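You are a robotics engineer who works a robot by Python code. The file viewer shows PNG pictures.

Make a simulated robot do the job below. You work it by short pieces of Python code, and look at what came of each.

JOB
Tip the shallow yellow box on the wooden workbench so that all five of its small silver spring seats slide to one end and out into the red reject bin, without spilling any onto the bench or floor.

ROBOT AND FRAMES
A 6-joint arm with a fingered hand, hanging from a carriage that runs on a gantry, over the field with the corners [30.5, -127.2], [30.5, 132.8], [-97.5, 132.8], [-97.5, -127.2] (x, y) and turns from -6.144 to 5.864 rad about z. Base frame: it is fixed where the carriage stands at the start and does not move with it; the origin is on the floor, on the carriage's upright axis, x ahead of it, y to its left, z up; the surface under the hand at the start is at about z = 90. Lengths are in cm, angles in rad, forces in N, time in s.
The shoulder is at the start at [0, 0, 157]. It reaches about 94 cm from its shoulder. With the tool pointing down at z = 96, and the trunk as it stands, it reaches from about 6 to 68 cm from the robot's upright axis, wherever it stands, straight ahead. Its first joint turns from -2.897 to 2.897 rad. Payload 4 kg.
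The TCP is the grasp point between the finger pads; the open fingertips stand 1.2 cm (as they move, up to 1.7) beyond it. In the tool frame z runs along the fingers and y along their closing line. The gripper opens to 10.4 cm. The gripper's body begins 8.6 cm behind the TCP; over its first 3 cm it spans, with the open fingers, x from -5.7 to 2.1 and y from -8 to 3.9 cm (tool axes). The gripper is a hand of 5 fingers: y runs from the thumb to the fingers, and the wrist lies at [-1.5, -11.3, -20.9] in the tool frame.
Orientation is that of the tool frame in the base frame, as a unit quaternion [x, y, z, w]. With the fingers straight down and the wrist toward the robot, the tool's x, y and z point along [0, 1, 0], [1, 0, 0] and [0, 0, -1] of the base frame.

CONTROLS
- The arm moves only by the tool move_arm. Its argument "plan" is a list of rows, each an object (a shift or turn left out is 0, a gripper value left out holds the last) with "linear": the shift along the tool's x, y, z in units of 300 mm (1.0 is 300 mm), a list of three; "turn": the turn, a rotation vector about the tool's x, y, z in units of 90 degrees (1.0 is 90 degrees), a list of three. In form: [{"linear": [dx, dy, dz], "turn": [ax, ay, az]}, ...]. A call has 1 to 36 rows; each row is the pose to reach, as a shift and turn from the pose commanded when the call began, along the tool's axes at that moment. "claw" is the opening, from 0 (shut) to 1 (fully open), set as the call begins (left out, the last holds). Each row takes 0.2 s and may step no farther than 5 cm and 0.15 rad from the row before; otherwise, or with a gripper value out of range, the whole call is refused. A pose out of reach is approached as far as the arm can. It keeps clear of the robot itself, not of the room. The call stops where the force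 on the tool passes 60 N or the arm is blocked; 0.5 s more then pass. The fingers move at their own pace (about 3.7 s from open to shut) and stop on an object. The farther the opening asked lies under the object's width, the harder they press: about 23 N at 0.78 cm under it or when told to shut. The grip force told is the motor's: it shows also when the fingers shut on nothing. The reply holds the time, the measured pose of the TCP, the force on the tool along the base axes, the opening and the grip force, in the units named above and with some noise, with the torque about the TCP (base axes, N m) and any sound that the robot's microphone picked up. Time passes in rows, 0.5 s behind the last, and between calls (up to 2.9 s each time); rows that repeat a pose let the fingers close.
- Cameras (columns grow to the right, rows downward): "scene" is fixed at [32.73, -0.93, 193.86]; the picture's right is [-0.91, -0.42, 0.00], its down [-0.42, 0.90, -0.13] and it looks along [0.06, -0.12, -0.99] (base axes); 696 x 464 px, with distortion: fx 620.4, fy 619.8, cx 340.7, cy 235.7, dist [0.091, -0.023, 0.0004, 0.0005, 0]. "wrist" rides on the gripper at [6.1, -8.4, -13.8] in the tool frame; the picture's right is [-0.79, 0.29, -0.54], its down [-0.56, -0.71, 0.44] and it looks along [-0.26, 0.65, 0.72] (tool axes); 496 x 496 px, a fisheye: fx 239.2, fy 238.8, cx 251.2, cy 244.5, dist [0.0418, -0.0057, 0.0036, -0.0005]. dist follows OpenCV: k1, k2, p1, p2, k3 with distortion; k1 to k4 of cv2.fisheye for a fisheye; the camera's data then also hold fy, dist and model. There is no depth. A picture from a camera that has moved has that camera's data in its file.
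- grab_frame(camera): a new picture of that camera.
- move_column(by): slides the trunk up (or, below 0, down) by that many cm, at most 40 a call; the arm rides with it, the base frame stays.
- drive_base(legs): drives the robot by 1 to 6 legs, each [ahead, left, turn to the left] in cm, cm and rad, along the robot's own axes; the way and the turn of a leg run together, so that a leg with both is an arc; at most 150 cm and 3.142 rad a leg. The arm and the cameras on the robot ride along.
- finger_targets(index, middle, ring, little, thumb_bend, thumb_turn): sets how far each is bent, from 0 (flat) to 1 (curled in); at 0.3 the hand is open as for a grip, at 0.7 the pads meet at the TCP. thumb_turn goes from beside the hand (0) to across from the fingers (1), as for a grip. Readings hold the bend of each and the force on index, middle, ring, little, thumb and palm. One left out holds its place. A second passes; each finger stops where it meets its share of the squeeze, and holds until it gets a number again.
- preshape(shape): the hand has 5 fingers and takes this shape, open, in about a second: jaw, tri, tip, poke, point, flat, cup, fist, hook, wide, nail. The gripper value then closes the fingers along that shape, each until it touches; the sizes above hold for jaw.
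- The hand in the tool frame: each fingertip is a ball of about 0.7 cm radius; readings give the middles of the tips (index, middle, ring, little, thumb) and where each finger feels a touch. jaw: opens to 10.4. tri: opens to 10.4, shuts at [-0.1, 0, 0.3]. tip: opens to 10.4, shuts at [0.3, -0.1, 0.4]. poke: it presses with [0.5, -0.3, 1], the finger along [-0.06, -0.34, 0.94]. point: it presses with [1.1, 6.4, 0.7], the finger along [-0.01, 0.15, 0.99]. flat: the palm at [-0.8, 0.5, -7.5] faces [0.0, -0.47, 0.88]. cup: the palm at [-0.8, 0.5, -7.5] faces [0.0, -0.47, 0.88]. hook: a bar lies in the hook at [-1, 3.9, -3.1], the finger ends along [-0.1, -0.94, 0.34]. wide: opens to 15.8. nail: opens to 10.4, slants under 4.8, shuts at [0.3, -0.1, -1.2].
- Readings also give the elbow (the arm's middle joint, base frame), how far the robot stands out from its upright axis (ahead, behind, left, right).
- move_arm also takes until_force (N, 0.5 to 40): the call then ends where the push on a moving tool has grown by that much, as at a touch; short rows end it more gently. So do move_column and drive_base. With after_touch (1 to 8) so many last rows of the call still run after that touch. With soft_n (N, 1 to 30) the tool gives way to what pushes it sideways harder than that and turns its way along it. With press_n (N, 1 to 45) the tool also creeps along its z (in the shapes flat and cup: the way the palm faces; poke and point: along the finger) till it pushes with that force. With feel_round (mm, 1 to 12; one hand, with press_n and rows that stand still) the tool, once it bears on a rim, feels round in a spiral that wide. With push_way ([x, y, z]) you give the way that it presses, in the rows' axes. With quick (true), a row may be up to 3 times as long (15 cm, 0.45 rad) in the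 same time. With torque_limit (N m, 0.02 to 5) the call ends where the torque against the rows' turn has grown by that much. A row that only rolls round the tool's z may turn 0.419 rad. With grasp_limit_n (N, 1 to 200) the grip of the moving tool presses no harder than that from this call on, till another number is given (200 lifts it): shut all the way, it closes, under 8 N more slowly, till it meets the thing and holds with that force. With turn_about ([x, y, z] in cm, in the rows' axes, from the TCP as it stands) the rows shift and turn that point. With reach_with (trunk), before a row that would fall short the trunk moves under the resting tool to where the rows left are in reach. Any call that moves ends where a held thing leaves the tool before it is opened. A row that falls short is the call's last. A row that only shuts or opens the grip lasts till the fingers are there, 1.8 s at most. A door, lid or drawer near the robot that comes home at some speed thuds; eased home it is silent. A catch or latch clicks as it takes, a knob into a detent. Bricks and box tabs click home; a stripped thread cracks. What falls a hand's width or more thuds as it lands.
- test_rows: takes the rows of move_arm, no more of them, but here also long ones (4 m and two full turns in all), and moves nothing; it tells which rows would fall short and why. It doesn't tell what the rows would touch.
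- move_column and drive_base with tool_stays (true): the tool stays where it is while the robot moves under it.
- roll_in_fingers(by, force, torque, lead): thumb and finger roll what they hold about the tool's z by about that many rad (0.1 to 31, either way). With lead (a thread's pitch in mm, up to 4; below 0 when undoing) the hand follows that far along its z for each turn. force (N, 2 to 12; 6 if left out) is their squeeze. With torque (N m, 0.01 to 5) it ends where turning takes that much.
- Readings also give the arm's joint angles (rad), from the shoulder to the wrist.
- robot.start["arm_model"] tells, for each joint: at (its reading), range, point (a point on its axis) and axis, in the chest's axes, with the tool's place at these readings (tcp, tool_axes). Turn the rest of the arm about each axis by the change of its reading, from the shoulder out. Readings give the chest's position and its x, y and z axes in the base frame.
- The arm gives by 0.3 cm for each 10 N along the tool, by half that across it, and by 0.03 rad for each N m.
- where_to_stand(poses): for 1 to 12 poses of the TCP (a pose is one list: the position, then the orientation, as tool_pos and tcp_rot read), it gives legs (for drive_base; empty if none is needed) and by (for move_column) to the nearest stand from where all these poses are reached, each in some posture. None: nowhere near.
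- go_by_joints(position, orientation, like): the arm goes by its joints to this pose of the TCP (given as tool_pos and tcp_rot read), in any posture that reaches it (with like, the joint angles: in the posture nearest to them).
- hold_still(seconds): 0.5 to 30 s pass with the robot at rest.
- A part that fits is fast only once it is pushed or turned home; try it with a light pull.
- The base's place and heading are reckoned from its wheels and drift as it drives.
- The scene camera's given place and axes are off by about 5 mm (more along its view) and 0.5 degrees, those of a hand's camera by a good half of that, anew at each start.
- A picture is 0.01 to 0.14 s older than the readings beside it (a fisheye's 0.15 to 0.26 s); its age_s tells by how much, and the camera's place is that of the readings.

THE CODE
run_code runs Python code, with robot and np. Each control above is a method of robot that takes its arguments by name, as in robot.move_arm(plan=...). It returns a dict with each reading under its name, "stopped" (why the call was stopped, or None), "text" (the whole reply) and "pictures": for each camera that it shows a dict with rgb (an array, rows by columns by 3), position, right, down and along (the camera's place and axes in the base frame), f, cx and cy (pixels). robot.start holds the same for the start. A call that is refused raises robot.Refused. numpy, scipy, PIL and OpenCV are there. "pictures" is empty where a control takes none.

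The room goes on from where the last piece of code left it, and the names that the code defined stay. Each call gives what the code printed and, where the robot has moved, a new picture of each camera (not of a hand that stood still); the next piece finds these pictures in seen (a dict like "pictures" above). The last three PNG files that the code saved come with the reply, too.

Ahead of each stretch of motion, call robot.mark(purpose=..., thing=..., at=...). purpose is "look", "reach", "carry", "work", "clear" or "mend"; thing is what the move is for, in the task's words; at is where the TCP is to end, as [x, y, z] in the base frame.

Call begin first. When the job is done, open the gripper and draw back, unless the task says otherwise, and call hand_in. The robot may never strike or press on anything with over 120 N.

Request:
begin()

```text
The code runs in /workdir/runs/start0.
t: 0.0
tool_pos: [27.28, -30.12, 98.07]
tcp_rot: [0.707, 0.707, 0.0, -0.001]
contact_force: [0.6, -0.2, 0.7]
wrist_torque: [0.05, -0.01, 0.01]
width: 10.38
gripper_force: 0.1
shape: jaw
bend: [0.3, 0.3, 0.3, 0.3, 0.3, 0.98]
finger forces: [0.1, 0.1, 0.1, 0.1, 0.0, 0.0]
fingertips: [[1.09, 5.83, 0.28], [-1.07, 5.92, 0.43], [-3.12, 5.92, 0.03], [-5.55, 5.48, -1.82], [0.0, -5.87, 0.18]]
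joint angles: [1.323, 0.133, 0.0, 1.538, -1.454, -0.944, 0.166]
elbow: [2.02, -8.3, 120.18]
trunk travel left (down, up): [-52.0, 7.8]
robot x, y, heading: [0.06, 0.31, 0.0]
stands out: [34.9, 9.4, 9.4, 37.1]
chest position: [0.06, 0.05, 156.95]
chest axes: [[1.0, 0.0, 0.0], [0.0, 1.0, 0.0], [0.0, 0.0, 1.0]]
at 0 s; pictures: scene, wrist
```

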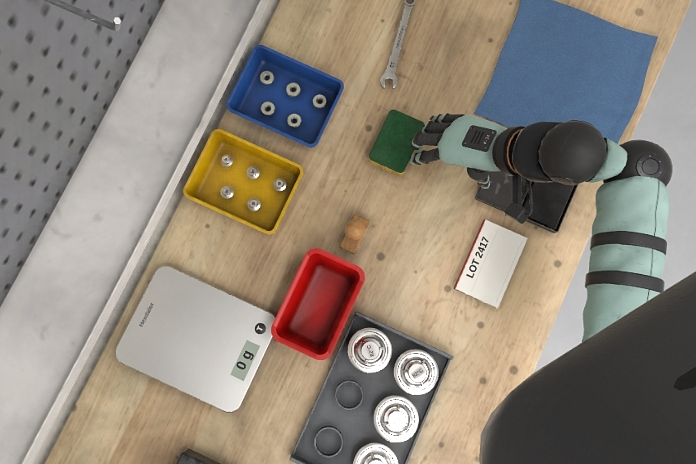

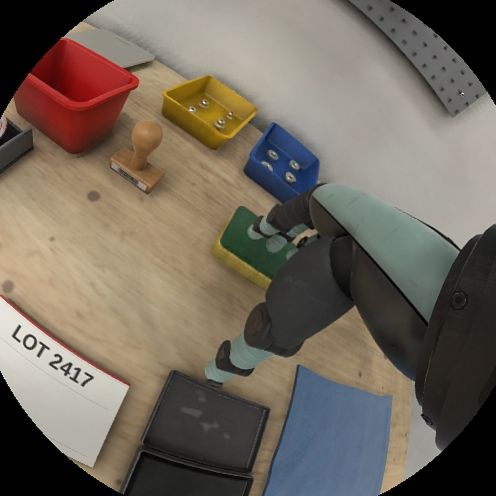

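```python
import cv2, json
from PIL import Image
s=robot.start
for k,v in s.items():
    if k not in('pictures','text'): print(k,v)
for c,p in s['pictures'].items():
    print(c,{k:v for k,v in p.items() if k!='rgb'})
P0=s['pictures']
def crop(p,box,sc,name):
    im=Image.fromarray(np.asarray(p['rgb']).astype(np.uint8)).crop(box)
    im=im.resize((im.width*sc,im.height*sc),Image.BICUBIC); im.save(name)
crop(P0['scene'],(170,110,320,250),7,'a.png')
crop(P0['scene'],(250,200,390,370),6,'b.png')
crop(P0['wrist'],(0,20,280,210),4,'c.png')
```

```text
stopped None
t 0.0
tool_pos [27.28, -30.12, 98.07]
tcp_rot [0.707, 0.707, 0.0, -0.001]
contact_force [0.6, -0.2, 0.7]
wrist_torque [0.05, -0.01, 0.01]
width 10.38
gripper_force 0.1
shape jaw
bend [0.3, 0.3, 0.3, 0.3, 0.3, 0.98]
finger forces [0.1, 0.1, 0.1, 0.1, 0.0, 0.0]
fingertips [[1.09, 5.83, 0.28], [-1.07, 5.92, 0.43], [-3.12, 5.92, 0.03], [-5.55, 5.48, -1.82], [0.0, -5.87, 0.18]]
joint angles [1.323, 0.133, 0.0, 1.538, -1.454, -0.944, 0.166]
elbow [2.02, -8.3, 120.18]
trunk travel left (down, up) [-52.0, 7.8]
robot x, y, heading [0.06, 0.31, 0.0]
stands out [34.9, 9.4, 9.4, 37.1]
chest position [0.06, 0.05, 156.95]
chest axes [[1.0, 0.0, 0.0], [0.0, 1.0, 0.0], [0.0, 0.0, 1.0]]
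arm_model {'at': [1.32209, 0.13334, 0.0, 1.53746, -1.45456, -0.9437, 0.16511], 'range': [[-2.86234, 2.86234], [-1.15192, 2.16421], [0.0, 0.0], [0.03491, 2.56563], [-1.46608, 1.46608], [-2.00713, 2.00713], [-3.00197, 3.00197]], 'point': [[0.0, 0.0, 10.28], [0.0, 0.0, 0.0], [0.37, -1.45, -11.17], [2.15, -8.45, -36.75], [8.26, -32.53, -38.03], [16.01, -31.5, -37.94], [20.22, -31.5, -43.53]], 'axis': [[0.0, 0.0, -1.0], [-0.9692, -0.2461, 0.0], [0.0, 0.0, 0.0], [-0.9692, -0.2461, 0.0], [0.0246, -0.0969, -0.995], [0.1309, -0.9864, 0.0993], [0.6016, -0.0006, -0.7988]], 'slides': [False, False, False, False, False, False, False], 'tcp': [27.35, -30.01, -58.87], 'tool_axes': [[0.0004, 1.0, -0.0004], [1.0, -0.0004, -0.0003], [-0.0003, -0.0004, -1.0]]}
scene {'position': array([ 32.73,  -0.93, 193.86]), 'right': array([-0.9059, -0.4235,  0.    ]), 'down': array([-0.4197,  0.8977, -0.1346]), 'along': array([ 0.057 , -0.1219, -0.9909]), 'f': 620.4, 'cx': 340.7, 'cy': 235.7, 'fy': 619.8, 'dist': array([ 0.091 , -0.023 ,  0.0004,  0.0005,  0.    ]), 'model': 'radial', 'age_s': 0.081}
wrist {'position': array([ 18.87, -24.03, 111.81]), 'right': array([ 0.2894, -0.7887,  0.5423]), 'down': array([-0.7059, -0.5585, -0.4356]), 'along': array([ 0.6465, -0.2568, -0.7184]), 'f': 239.2, 'cx': 251.2, 'cy': 244.5, 'fy': 238.8, 'dist': array([ 0.0418, -0.0057,  0.0036, -0.0005]), 'model': 'fisheye', 'age_s': 0.183}
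at 0 s; pictures: a.png, b.png, c.png
```

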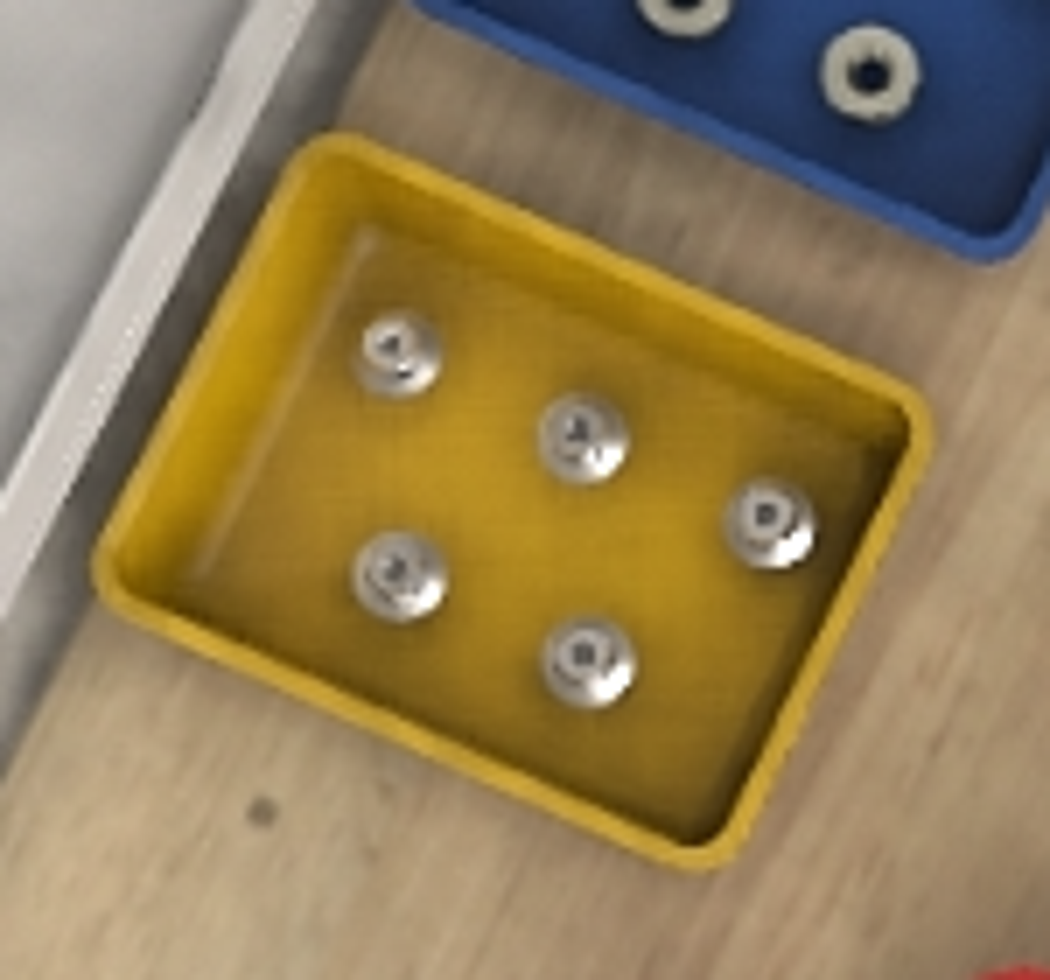

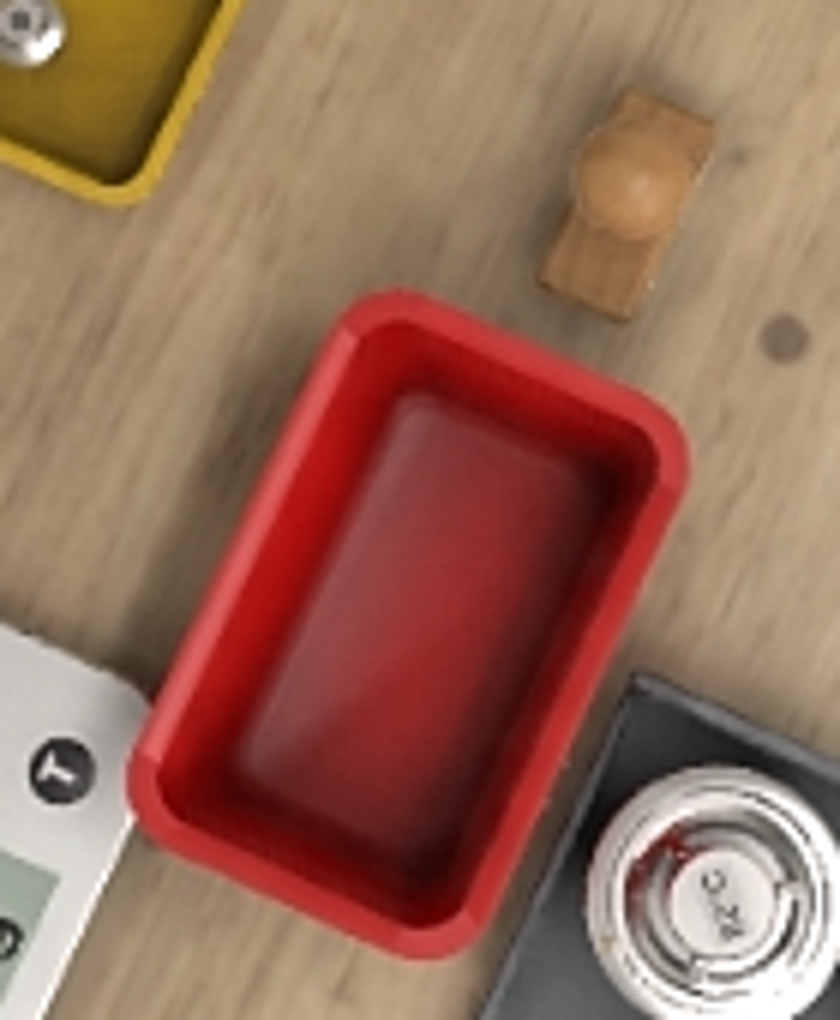

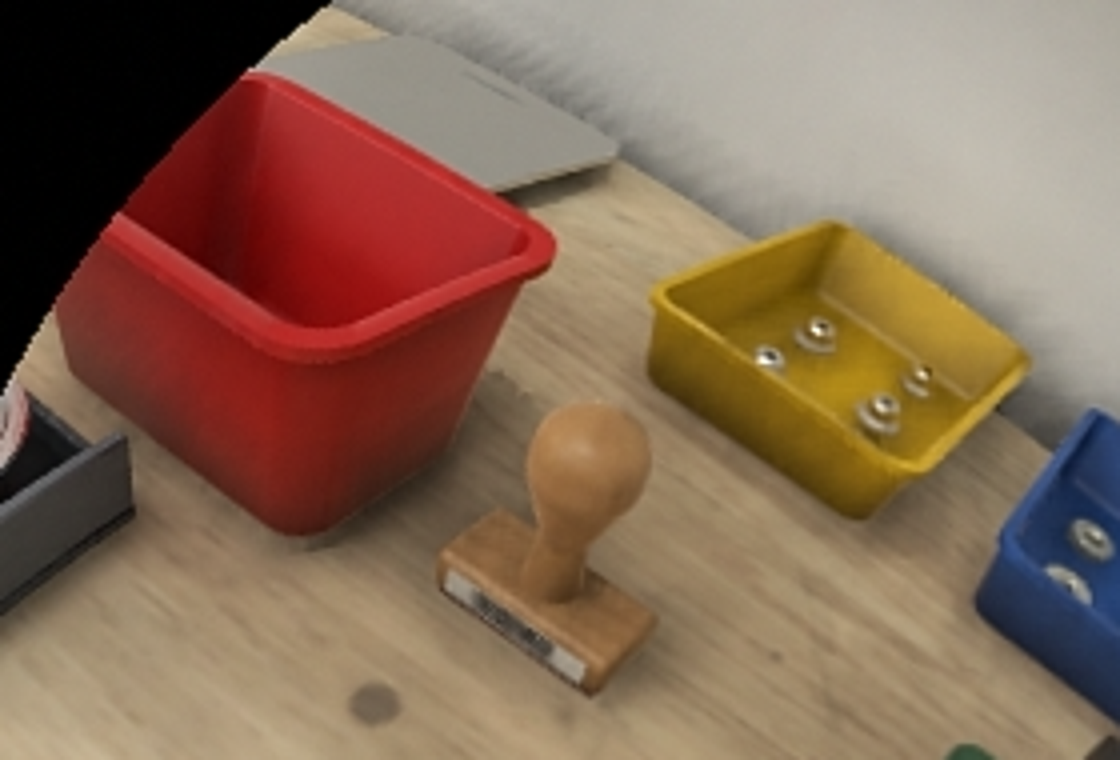

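```python
def ray(p,u,v):
    K=np.array([[p['f'],0,p['cx']],[0,p['fy'],p['cy']],[0,0,1]])
    pt=np.array([[[u,v]]],float)
    if p['model']=='fisheye': n=cv2.fisheye.undistortPoints(pt,K,np.array(p['dist']))[0,0]
    else: n=cv2.undistortPoints(pt,K,np.array(p['dist']))[0,0]
    d=n[0]*p['right']+n[1]*p['down']+p['along']
    return np.array(p['position']),d/np.linalg.norm(d)
def onz(p,u,v,z):
    o,d=ray(p,u,v); return o+d*(z-o[2])/d[2]
def proj(p,X):
    X=np.atleast_2d(X)-p['position']
    c=np.stack([X@p['right'],X@p['down'],X@p['along']],1)
    k=p['dist']
    if p['model']=='fisheye':
        r=np.hypot(c[:,0],c[:,1]); th=np.arctan2(r,c[:,2])
        td=th*(1+k[0]*th**2+k[1]*th**4+k[2]*th**6+k[3]*th**8)
        return np.stack([p['f']*td*c[:,0]/r+p['cx'],p['fy']*td*c[:,1]/r+p['cy']],1)
    K=np.array([[p['f'],0,p['cx']],[0,p['fy'],p['cy']],[0,0,1]])
    return cv2.projectPoints(c,np.zeros(3),np.zeros(3),K,np.array(k))[0][:,0]
def tri(*obs):
    A=np.zeros((3,3));b=np.zeros(3);rs=[]
    for p,u,v in obs:
        o,d=ray(p,u,v);M=np.eye(3)-np.outer(d,d);A+=M;b+=M@o;rs.append((o,M))
    X=np.linalg.solve(A,b)
    return X.round(2),[round(float(np.linalg.norm(M@(X-o))),2) for o,M in rs]
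S=P0['scene'];W=P0['wrist']
a=lambda x,y:(S,170+(x+.5)/7-.5,110+(y+.5)/7-.5)
b=lambda x,y:(S,250+(x+.5)/6-.5,200+(y+.5)/6-.5)
c=lambda x,y:(W,(x+.5)/4-.5,20+(y+.5)/4-.5)
print('Y near-left',tri(a(715,860),c(655,295)))
print('Y near-right',tri(a(922,412),c(915,470)))
print('Y far-right',tri(a(322,142),c(1028,360)))
print('Y far-left',tri(a(103,585),c(835,224)))
print('Y floor far-left',tri(a(195,580),c(820,290)))
print('seat',tri(a(585,655),c(768,355)),tri(a(395,570),c(820,328)),tri(a(392,345),c(922,375)),tri(a(578,430),c(884,403)))
print('R near-right',tri(b(668,425),c(310,345)))
print('R far-right',tri(b(372,305),c(545,245)))
print('R far-left',tri(b(145,805),c(255,76)))
print('stamp ball',tri(b(632,178),c(590,462)))
print('stamp corner',tri(b(716,128),c(597,665)),tri(b(625,322),c(440,550)))
print('knot',tri(b(785,338),c(374,704)))
for nm,uv in dict(e1=(278,0),e2=(50,464),e3=(130,290),rail1=(262,0),rail2=(25,460),wall1=(165,0),wall2=(0,305)).items(): print(nm,onz(S,*uv,90).round(1))
def ortho(p,z,x0,x1,y0,y1,sc,name):
    # up=+x, left=+y
    ys=np.arange(y1,y0,-1/sc);xs=np.arange(x1,x0,-1/sc)
    Y,X=np.meshgrid(ys,xs)
    uv=proj(p,np.stack([X.ravel(),Y.ravel(),np.full(X.size,z)],1)).astype(np.float32).reshape(*X.shape,2)
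    im=cv2.remap(np.asarray(p['rgb']).astype(np.uint8),uv[...,0],uv[...,1],cv2.INTER_CUBIC)
    for x in range(int(np.ceil(x0/5))*5,int(x1)+1,5):
        r=int((x1-x)*sc);cv2.line(im,(0,r),(im.shape[1],r),(0,255,255),1);cv2.putText(im,str(x),(2,r-2),0,.5,(255,255,255),1)
    for y in range(int(np.ceil(y0/5))*5,int(y1)+1,5):
        r=int((y1-y)*sc);cv2.line(im,(r,0),(r,im.shape[0]),(0,255,255),1);cv2.putText(im,str(y),(r+2,14),0,.5,(255,255,255),1)
    Image.fromarray(im).save(name)
ortho(S,93.5,10,80,-50,25,14,'a.png')
crop(W,(0,0,496,496),2,'b.png')
crop(S,(0,0,696,464),2,'c.png')
```

```text
Y near-left (array([49.02, -9.18, 93.74]), [0.23, 0.23])
Y near-right (array([ 49.19, -20.89,  93.8 ]), [0.25, 0.25])
Y far-right (array([ 64.91, -20.79,  93.53]), [0.22, 0.22])
Y far-left (array([64.77, -8.98, 93.55]), [0.2, 0.2])
Y floor far-left (array([ 63.81, -10.28,  90.52]), [0.22, 0.22])
seat (array([ 54.38, -12.52,  91.18]), [0.19, 0.19]) (array([ 59.46, -12.49,  90.98]), [0.21, 0.21]) (array([ 61.99, -17.4 ,  90.82]), [0.14, 0.14]) (array([ 56.95, -17.41,  91.07]), [0.17, 0.17])
R near-right (array([33.09, -9.13, 97.71]), [0.04, 0.04])
R far-right (array([41.52, -8.9 , 97.68]), [0.2, 0.2])
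R far-left (array([41.4 ,  5.04, 97.75]), [0.36, 0.36])
stamp ball (array([ 36.86, -15.05,  95.98]), [0.21, 0.21])
stamp corner (array([ 35.46, -17.88,  91.5 ]), [0.11, 0.11]) (array([ 35.57, -11.97,  91.36]), [0.23, 0.23])
knot (array([ 31.33, -13.58,  89.82]), [0.19, 0.19])
e1 [ 66.4 -47.   90. ]
e2 [64.7 38.3 90. ]
e3 [66.4  9.3 90. ]
rail1 [ 69.  -45.8  90. ]
rail2 [68.5 39.3 90. ]
wall1 [ 84.2 -38.4  90. ]
wall2 [84. 20. 90.]
at 0 s; pictures: a.png, b.png, c.png
```

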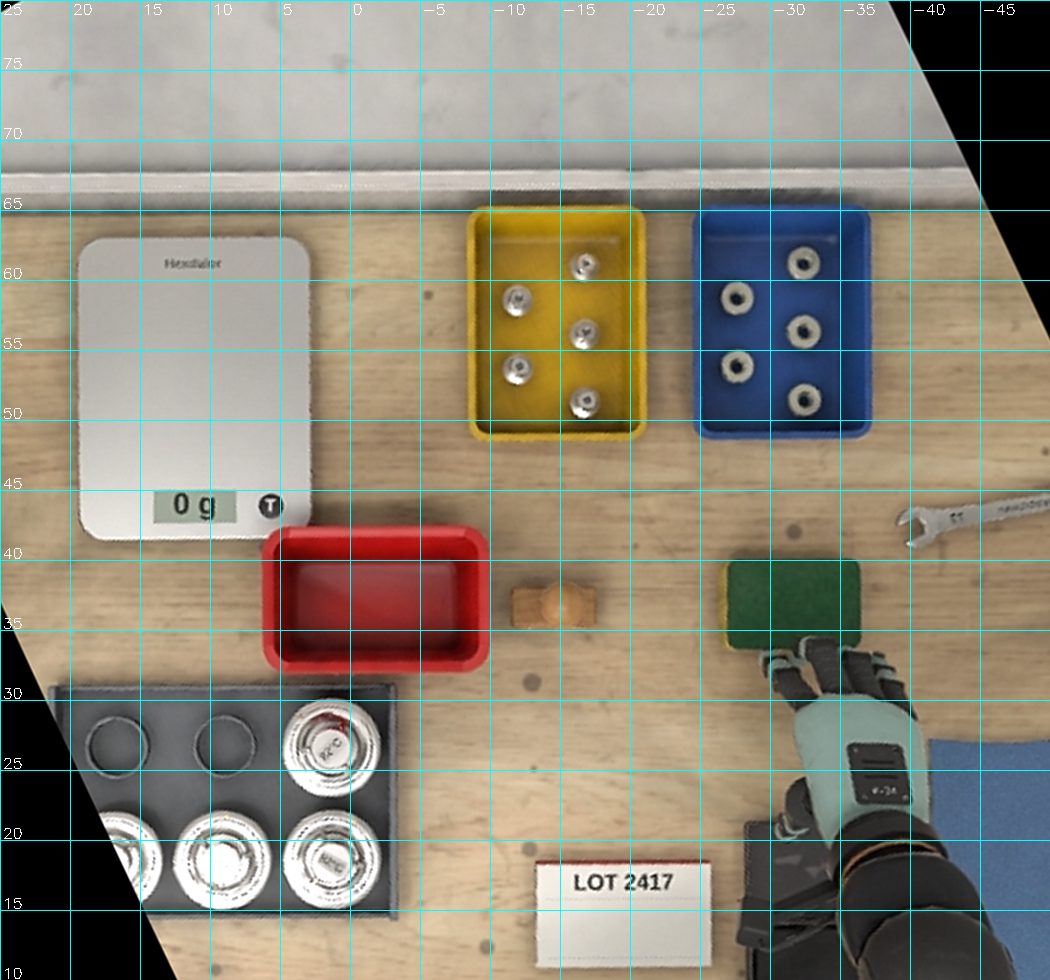

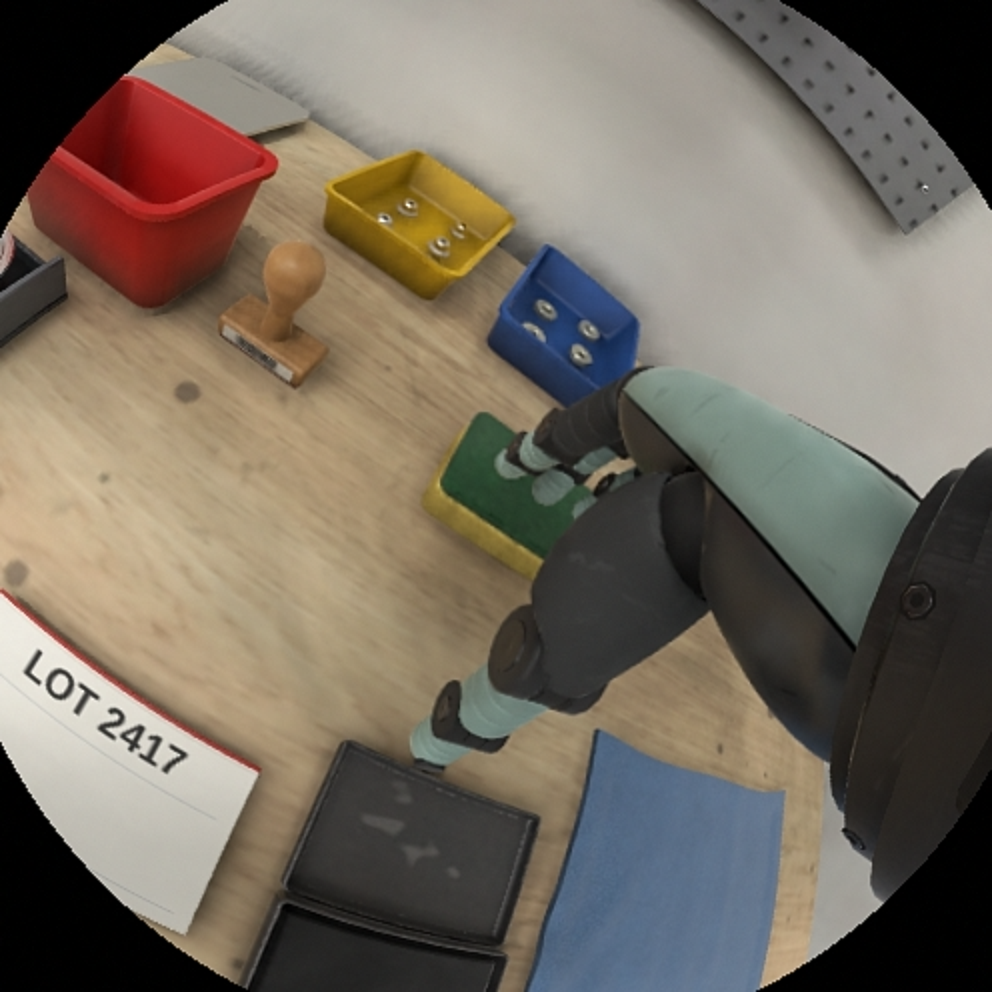

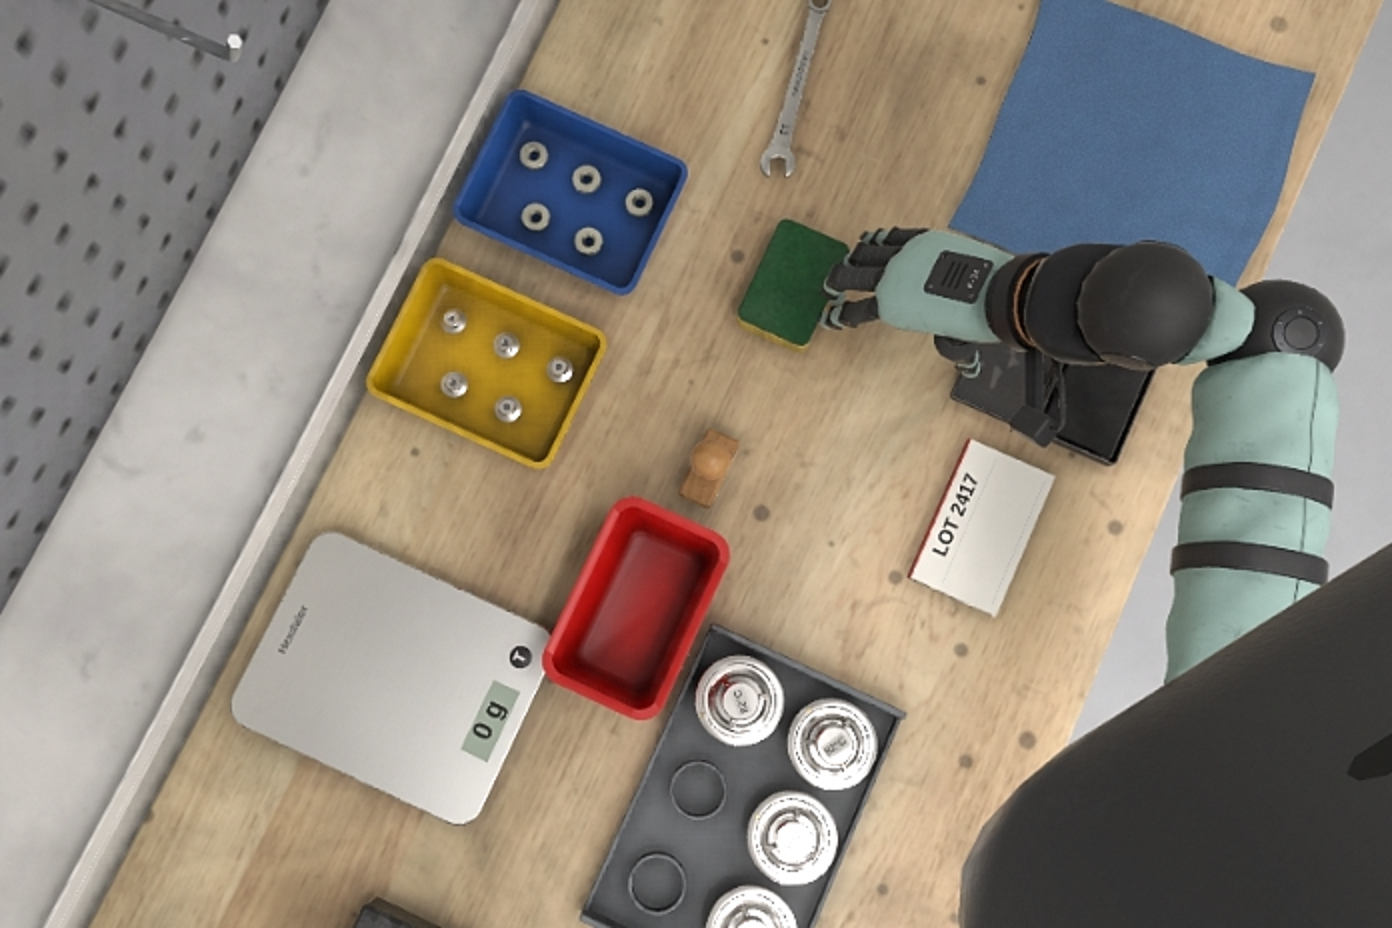

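```python
def avg(cam,n=6):
    ps=[robot.grab_frame(camera=cam)['pictures'][cam] for _ in range(n)]
    p=dict(ps[-1]);p['rgb']=np.mean([np.asarray(q['rgb'],float) for q in ps],0)
    for k in('position','right','down','along'): p[k]=np.mean([q[k] for q in ps],0)
    return p
S=avg('scene',4);W=avg('wrist',4)
def onx(p,u,v,x):
    o,d=ray(p,u,v); return (o+d*(x-o[0])/d[0]).round(1)
for x in (66,68,70,72,75,80,90,97):
    print(x,'scene peg edge',onx(S,165,0,x),onx(S,0,305,x),'wrist',onx(W,453,117,x),onx(W,349,0,x),'rail',onx(S,262,0,x),onx(S,270,0,x))
print(tri((S,117,22),(W,462,94)))
ortho(S,93.7,44,72,-40,-4,30,'a.png')
ortho(S,97.7,26,48,-20,10,34,'b.png')
crop(W,(140,50,340,220),6,'c.png')
```

```text
66 scene peg edge [ 66.  -25.2 126.7] [ 66.   12.7 126.5] wrist [ 66.  -48.1 120.2] [ 66.  -20.6 120.1] rail [ 66.  -42.1  98.5] [ 66.  -44.2  95. ]
68 scene peg edge [ 68.  -26.6 122.7] [ 68.   13.5 122.5] wrist [ 68.  -49.1 120.6] [ 68.  -20.5 120.5] rail [ 68.  -44.6  92.7] [ 68.  -46.8  89.1]
70 scene peg edge [ 70.  -28.1 118.6] [ 70.   14.3 118.4] wrist [ 70.  -50.1 121. ] [ 70.  -20.4 120.9] rail [ 70. -47.  87.] [ 70.  -49.4  83.1]
72 scene peg edge [ 72.  -29.5 114.6] [ 72.   15.1 114.4] wrist [ 72.  -51.1 121.3] [ 72.  -20.2 121.2] rail [ 72.  -49.5  81.3] [ 72.  -52.   77.2]
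75 scene peg edge [ 75.  -31.7 108.5] [ 75.   16.3 108.3] wrist [ 75.  -52.6 121.9] [ 75.  -20.  121.7] rail [ 75.  -53.2  72.7] [ 75.  -55.8  68.3]
80 scene peg edge [ 80.  -35.4  98.4] [80.  18.4 98.2] wrist [ 80.  -55.2 122.8] [ 80.  -19.6 122.6] rail [ 80.  -59.4  58.3] [ 80.  -62.3  53.4]
90 scene peg edge [ 90.  -42.7  78.2] [90.  22.5 78. ] wrist [ 90.  -60.3 124.5] [ 90.  -18.9 124.4] rail [ 90.  -71.8  29.7] [ 90.  -75.3  23.7]
97 scene peg edge [ 97.  -47.8  64.1] [97.  25.3 63.8] wrist [ 97.  -63.9 125.8] [ 97.  -18.4 125.6] rail [ 97.  -80.4   9.6] [ 97.  -84.4   2.9]
(array([ 66.9 , -32.68, 122.81]), [12.05, 12.05])
at 0 s; pictures: a.png, b.png, c.png
```

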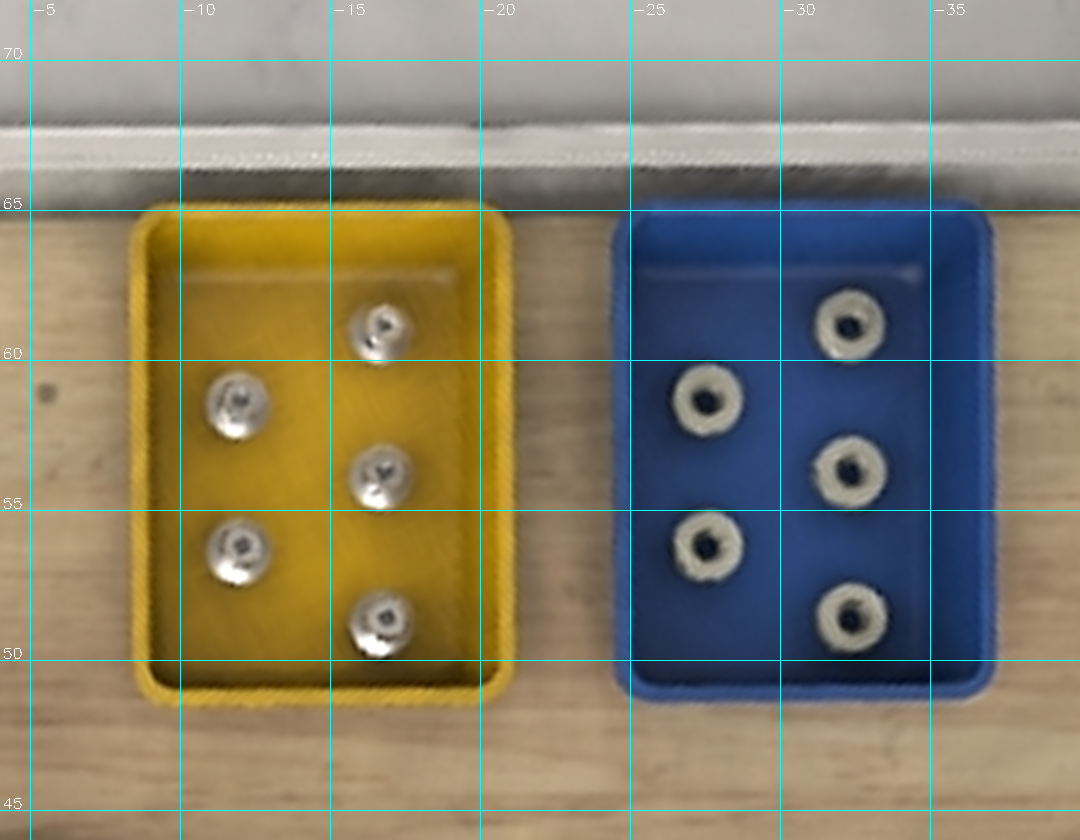

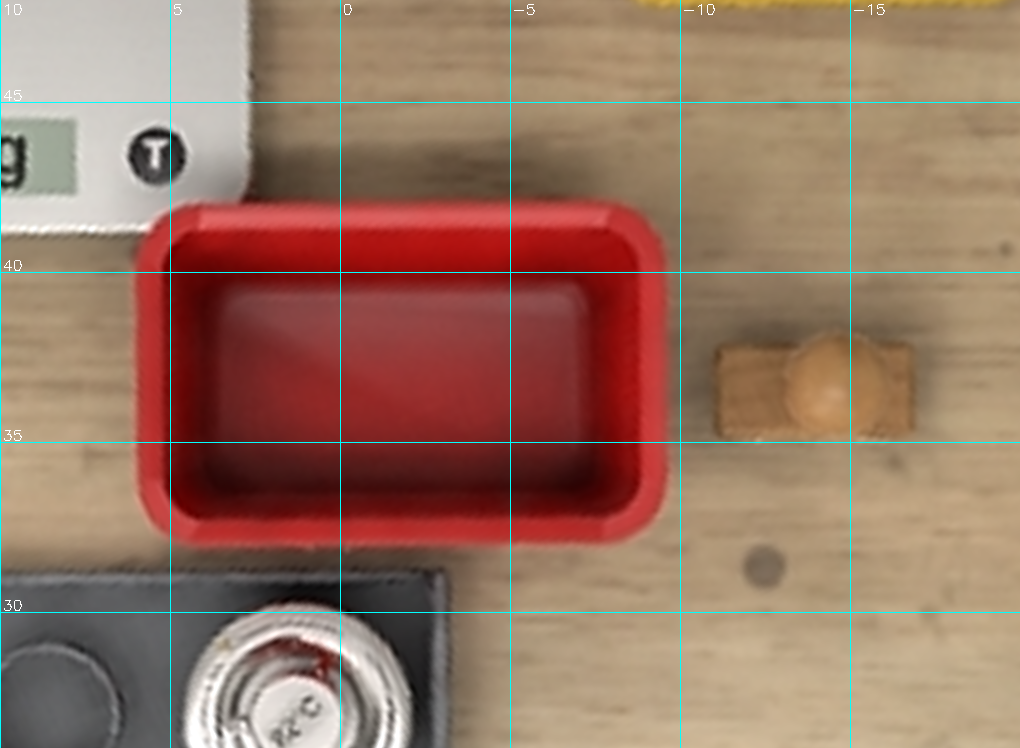

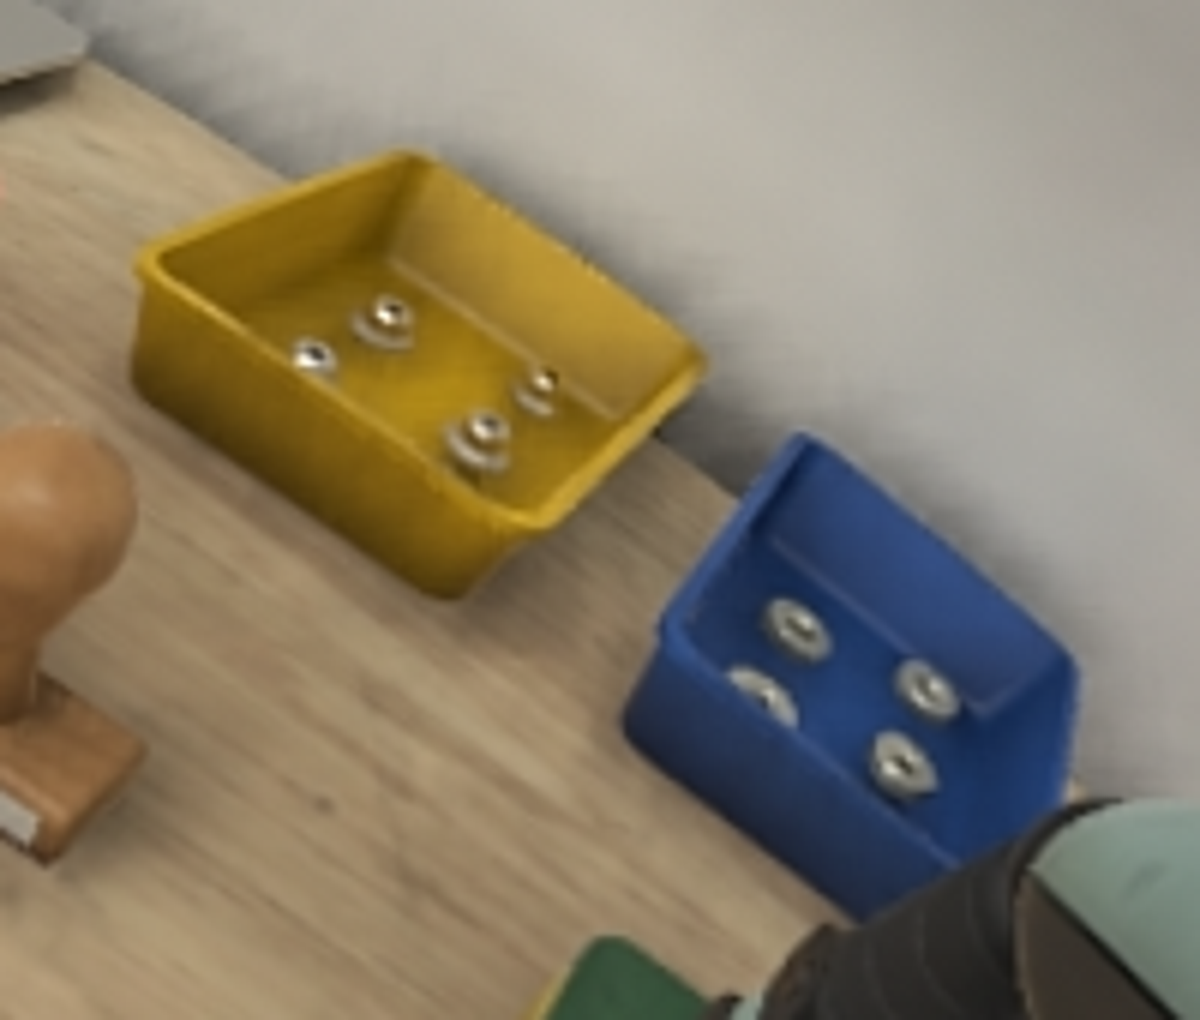

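```python
from scipy.spatial.transform import Rotation as Rot
def toolplane(p,pos,R,xt,name,y0=-13,y1=13,z0=-14,z1=4,sc=40):
    ys=np.arange(y0,y1,1/sc);zs=np.arange(z0,z1,1/sc)
    Y,Z=np.meshgrid(ys,zs)
    P=np.stack([np.full(Y.size,xt),Y.ravel(),Z.ravel()],1)@R.T+pos
    uv=proj(p,P).astype(np.float32).reshape(*Y.shape,2)
    im=cv2.remap(np.clip(255*(np.asarray(p['rgb'])/255)**0.7,0,255).astype(np.uint8),uv[...,0],uv[...,1],cv2.INTER_CUBIC)
    for z in range(z0,z1+1,2):
        r=int((z-z0)*sc);cv2.line(im,(0,r),(im.shape[1],r),(0,255,255),1);cv2.putText(im,str(z),(2,r-2),0,.5,(255,0,0),1)
    for y in range(y0+1,y1+1,2):
        r=int((y-y0)*sc);cv2.line(im,(r,0),(r,im.shape[0]),(0,255,255),1);cv2.putText(im,str(y),(r+2,14),0,.5,(255,0,0),1)
    Image.fromarray(im).save(name)
R0=Rot.from_quat(s['tcp_rot']).as_matrix();p0=np.array(s['tool_pos'])
toolplane(W,p0,R0,0,'a.png');toolplane(W,p0,R0,1.2,'b.png')
crop(S,(400,95,560,235),7,'c.png')
```

```text
at 0 s; pictures: a.png, b.png, c.png
```

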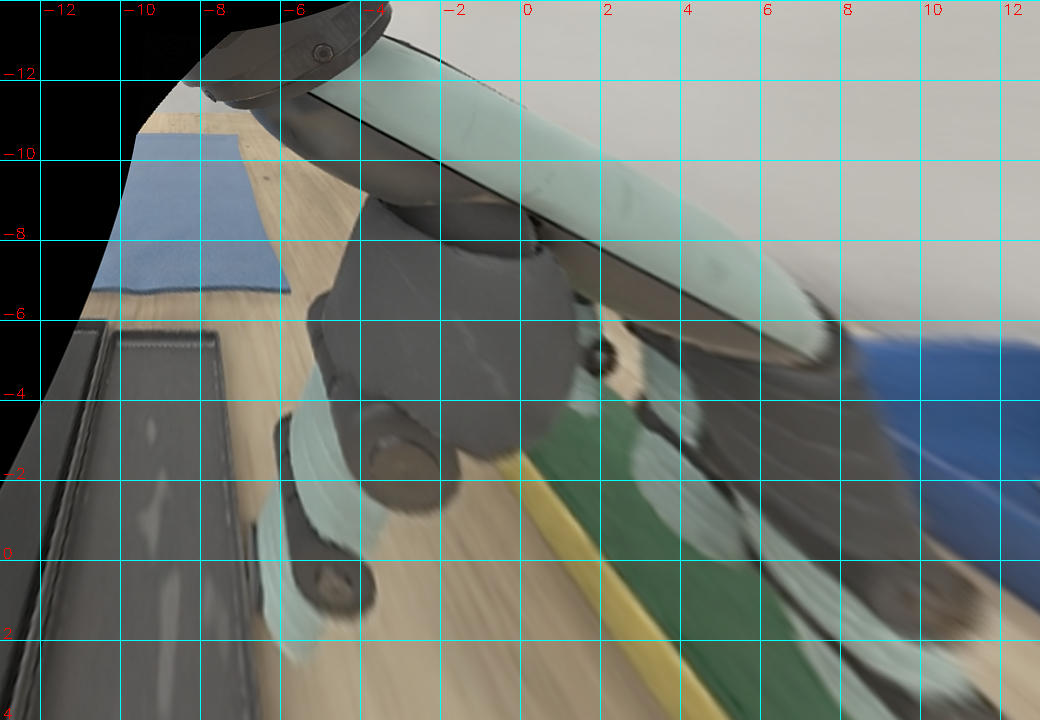

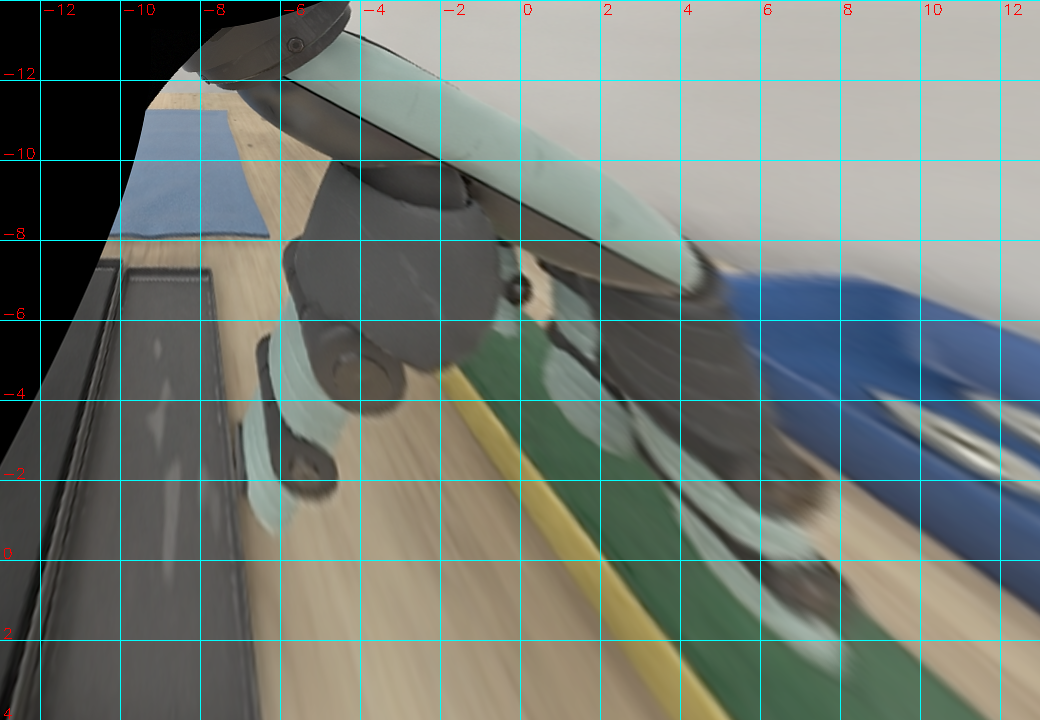

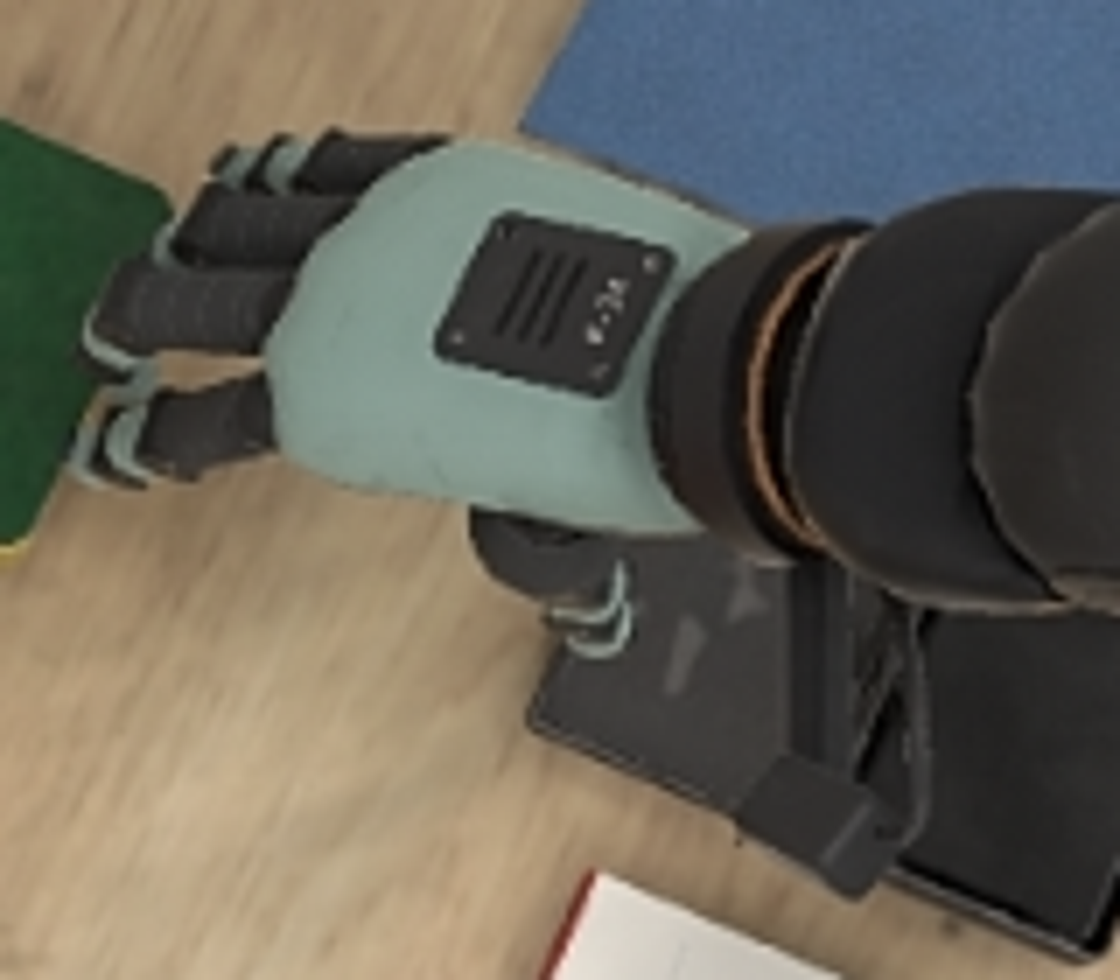

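```python
from scipy.optimize import least_squares
AM=s['arm_model'];q0=np.array(AM['at']);PT=np.array(AM['point']);AX=np.array(AM['axis']);RG=np.array(AM['range'])
J=[0,1,3,4,5,6]
def rv(v): return Rot.from_rotvec(v).as_matrix()
def Rx(d): return rv([np.radians(d),0,0])
def Ry(d): return rv([0,np.radians(d),0])
def Rz(d): return rv([0,0,np.radians(d)])
def rod(a,t):
    K=np.array([[0,-a[2],a[1]],[a[2],0,-a[0]],[-a[1],a[0],0]]);return np.eye(3)+np.sin(t)*K+(1-np.cos(t))*K@K
def fk(q,base):
    R=Rz(np.degrees(base[3]));t=np.array(base[:3],float);pts=[]
    for j in J:
        pts.append(R@PT[j]+t)
        Rj=rod(AX[j]/np.linalg.norm(AX[j]),q[j]-q0[j]);t=t+R@(PT[j]-Rj@PT[j]);R=R@Rj
    return R@np.array(AM['tcp'])+t,R@np.array(AM['tool_axes']).T,np.array(pts)
def ik(p,R,base,qi):
    def f(x):
        q=np.zeros(7);q[J]=x;pp,RR,_=fk(q,base)
        return np.r_[pp-p,30*Rot.from_matrix(RR@R.T).as_rotvec()]
    r=least_squares(f,np.clip(qi[J],RG[J,0]+1e-3,RG[J,1]-1e-3),bounds=(RG[J,0],RG[J,1]),max_nfev=25,xtol=1e-4,ftol=1e-4)
    q=np.zeros(7);q[J]=r.x;return q,np.linalg.norm(r.fun)
# box frame = base axes at rest, origin at middle of its bottom
B0=np.array([56.9,-14.75,90.0])
Rg=Rx(10)@np.array([[-1,0,0],[0,1,0],[0,0,-1.]]).T
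pg=np.array([58,-20.6,92.4])
spout=np.array([-8.0,6.0,3.7])
def boxR(t,r,yaw=0): return Rz(yaw)@Rx(-r)@Ry(-t)
def tool_from_box(Rb,sp): return sp+Rb@(pg-B0-spout),Rb@Rg
keys=[(pg+[0,0,5],Rg),(pg,Rg)]+[tool_from_box(boxR(t,r),np.array(sp)) for t,r,sp in[(0,0,(48,-7,103)),(25,10,(38,2,102)),(50,20,(38,2,101)),(75,25,(38,2,100)),(95,30,(38.5,2,99)),(110,30,(38.5,2,98.5)),(125,30,(38.5,2,98.5))]]
res=[]
for bx in (8,15,22,28):
  for by in (-35,-45,-55,-65):
    for bz in (157,150):
      base=[bx,by,bz,np.pi/2];q=q0.copy();Q=[];E=0
      for p,R in keys:
          q,e=ik(p,R,base,q);Q.append(q);E=max(E,e)
      Q=np.array(Q);m=np.minimum(Q-RG[:,0],RG[:,1]-Q)[:,J].min(0)
      print(base[:3],round(E,2),m.round(2),np.abs(np.diff(Q,axis=0)).sum().round(1),'J6',Q[:,5].min().round(2),Q[:,5].max().round(2))
# pegboard as seen by both
for nm,p in(('a.png',W),('b.png',S)):
    Y,Z=np.meshgrid(np.arange(20,-70,-.1),np.arange(160,100,-.1))
    uv=proj(p,np.stack([np.full(Y.size,69.),Y.ravel(),Z.ravel()],1)).astype(np.float32).reshape(*Y.shape,2)
    Image.fromarray(cv2.remap(p['rgb'].astype(np.uint8),uv[...,0],uv[...,1],cv2.INTER_CUBIC)).save(nm)
```

```text
[8, -35, 157] 2.01 [1.14 0.68 0.05 0.   0.9  0.62] 13.2 J6 -1.11 0.2
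[8, -35, 150] 5.28 [1.14 0.63 0.14 0.   0.67 0.65] 13.8 J6 -1.34 0.01
[8, -45, 157] 2.04 [1.34 0.9  0.09 0.16 0.91 0.69] 11.9 J6 -1.1 0.13
[8, -45, 150] 1.57 [1.33 0.87 0.45 0.   0.7  0.64] 13.2 J6 -1.3 -0.08
[8, -55, 157] 3.21 [1.55 1.15 0.1  0.4  0.96 0.71] 10.2 J6 -1.04 0.12
[8, -55, 150] 0.08 [1.52 1.12 0.1  0.17 0.82 0.62] 13.0 J6 -1.19 -0.09
[8, -65, 157] 5.58 [1.74 1.22 0.12 0.67 1.07 0.76] 8.7 J6 -0.94 0.2
[8, -65, 150] 2.37 [1.72 1.18 0.11 0.47 0.88 0.65] 9.9 J6 -1.13 -0.03
[15, -35, 157] 4.58 [1.11 0.63 0.34 0.   0.91 0.84] 12.5 J6 -1.1 0.17
[15, -35, 150] 14.62 [1.13 0.57 0.   0.   0.41 0.69] 14.0 J6 -1.6 0.02
[15, -45, 157] 0.23 [1.34 0.88 0.56 0.   0.9  0.76] 12.2 J6 -1.1 0.11
[15, -45, 150] 18.39 [1.33 1.2  0.   0.   0.24 2.09] 6.7 J6 -1.77 -0.74
[15, -55, 157] 0.0 [1.56 1.14 0.45 0.25 0.9  0.74] 11.6 J6 -1.11 0.1
[15, -55, 150] 20.18 [1.55 1.4  0.22 0.   0.16 2.19] 8.7 J6 -1.84 -0.7
[15, -65, 157] 1.66 [1.77 1.39 0.15 0.52 0.99 0.8 ] 10.6 J6 -1.02 0.17
[15, -65, 150] 0.0 [1.75 1.38 0.62 0.32 0.8  0.64] 10.8 J6 -1.21 -0.03
[22, -35, 157] 22.54 [1.08 0.94 0.   0.   0.   2.47] 7.1 J6 -2.01 -0.76
[22, -35, 150] 19.05 [1.15 0.99 0.   0.   0.   2.42] 6.3 J6 -2.01 -0.76
[22, -45, 157] 1.9 [1.34 0.93 0.51 0.   0.86 0.81] 12.1 J6 -1.15 0.06
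[22, -45, 150] 18.52 [1.36 1.22 0.   0.   0.   2.33] 6.3 J6 -2.01 -0.75
[22, -55, 157] 0.0 [1.6  1.17 0.76 0.18 0.86 0.78] 11.4 J6 -1.15 0.08
[22, -55, 150] 20.09 [1.59 1.31 0.24 0.   0.   2.34] 10.1 J6 -2.01 -0.75
[22, -65, 157] 0.0 [1.83 1.47 0.68 0.47 0.94 0.85] 10.4 J6 -1.06 0.16
[22, -65, 150] 0.0 [1.81 1.41 0.93 0.25 0.75 0.65] 11.1 J6 -1.26 -0.03
[28, -35, 157] 7.42 [1.08 0.75 0.23 0.   0.95 0.88] 12.3 J6 -1.06 -0.01
[28, -35, 150] 19.06 [1.16 0.88 0.   0.   0.   2.46] 6.1 J6 -2.01 -0.78
[28, -45, 157] 2.29 [1.35 0.93 0.44 0.   0.85 0.82] 12.4 J6 -1.16 0.02
[28, -45, 150] 18.42 [1.38 1.16 0.03 0.   0.   2.42] 6.0 J6 -2.01 -0.76
[28, -55, 157] 0.0 [1.65 1.18 0.69 0.18 0.85 0.82] 11.6 J6 -1.15 0.06
[28, -55, 150] 19.98 [1.64 1.3  0.27 0.   0.   2.3 ] 6.4 J6 -2.01 -0.77
[28, -65, 157] 0.0 [1.9  1.42 0.82 0.34 0.93 0.92] 10.2 J6 -1.08 0.16
[28, -65, 150] 0.0 [1.88 1.42 0.88 0.15 0.75 0.67] 11.4 J6 -1.26 -0.01
at 0 s; pictures: a.png, b.png
```

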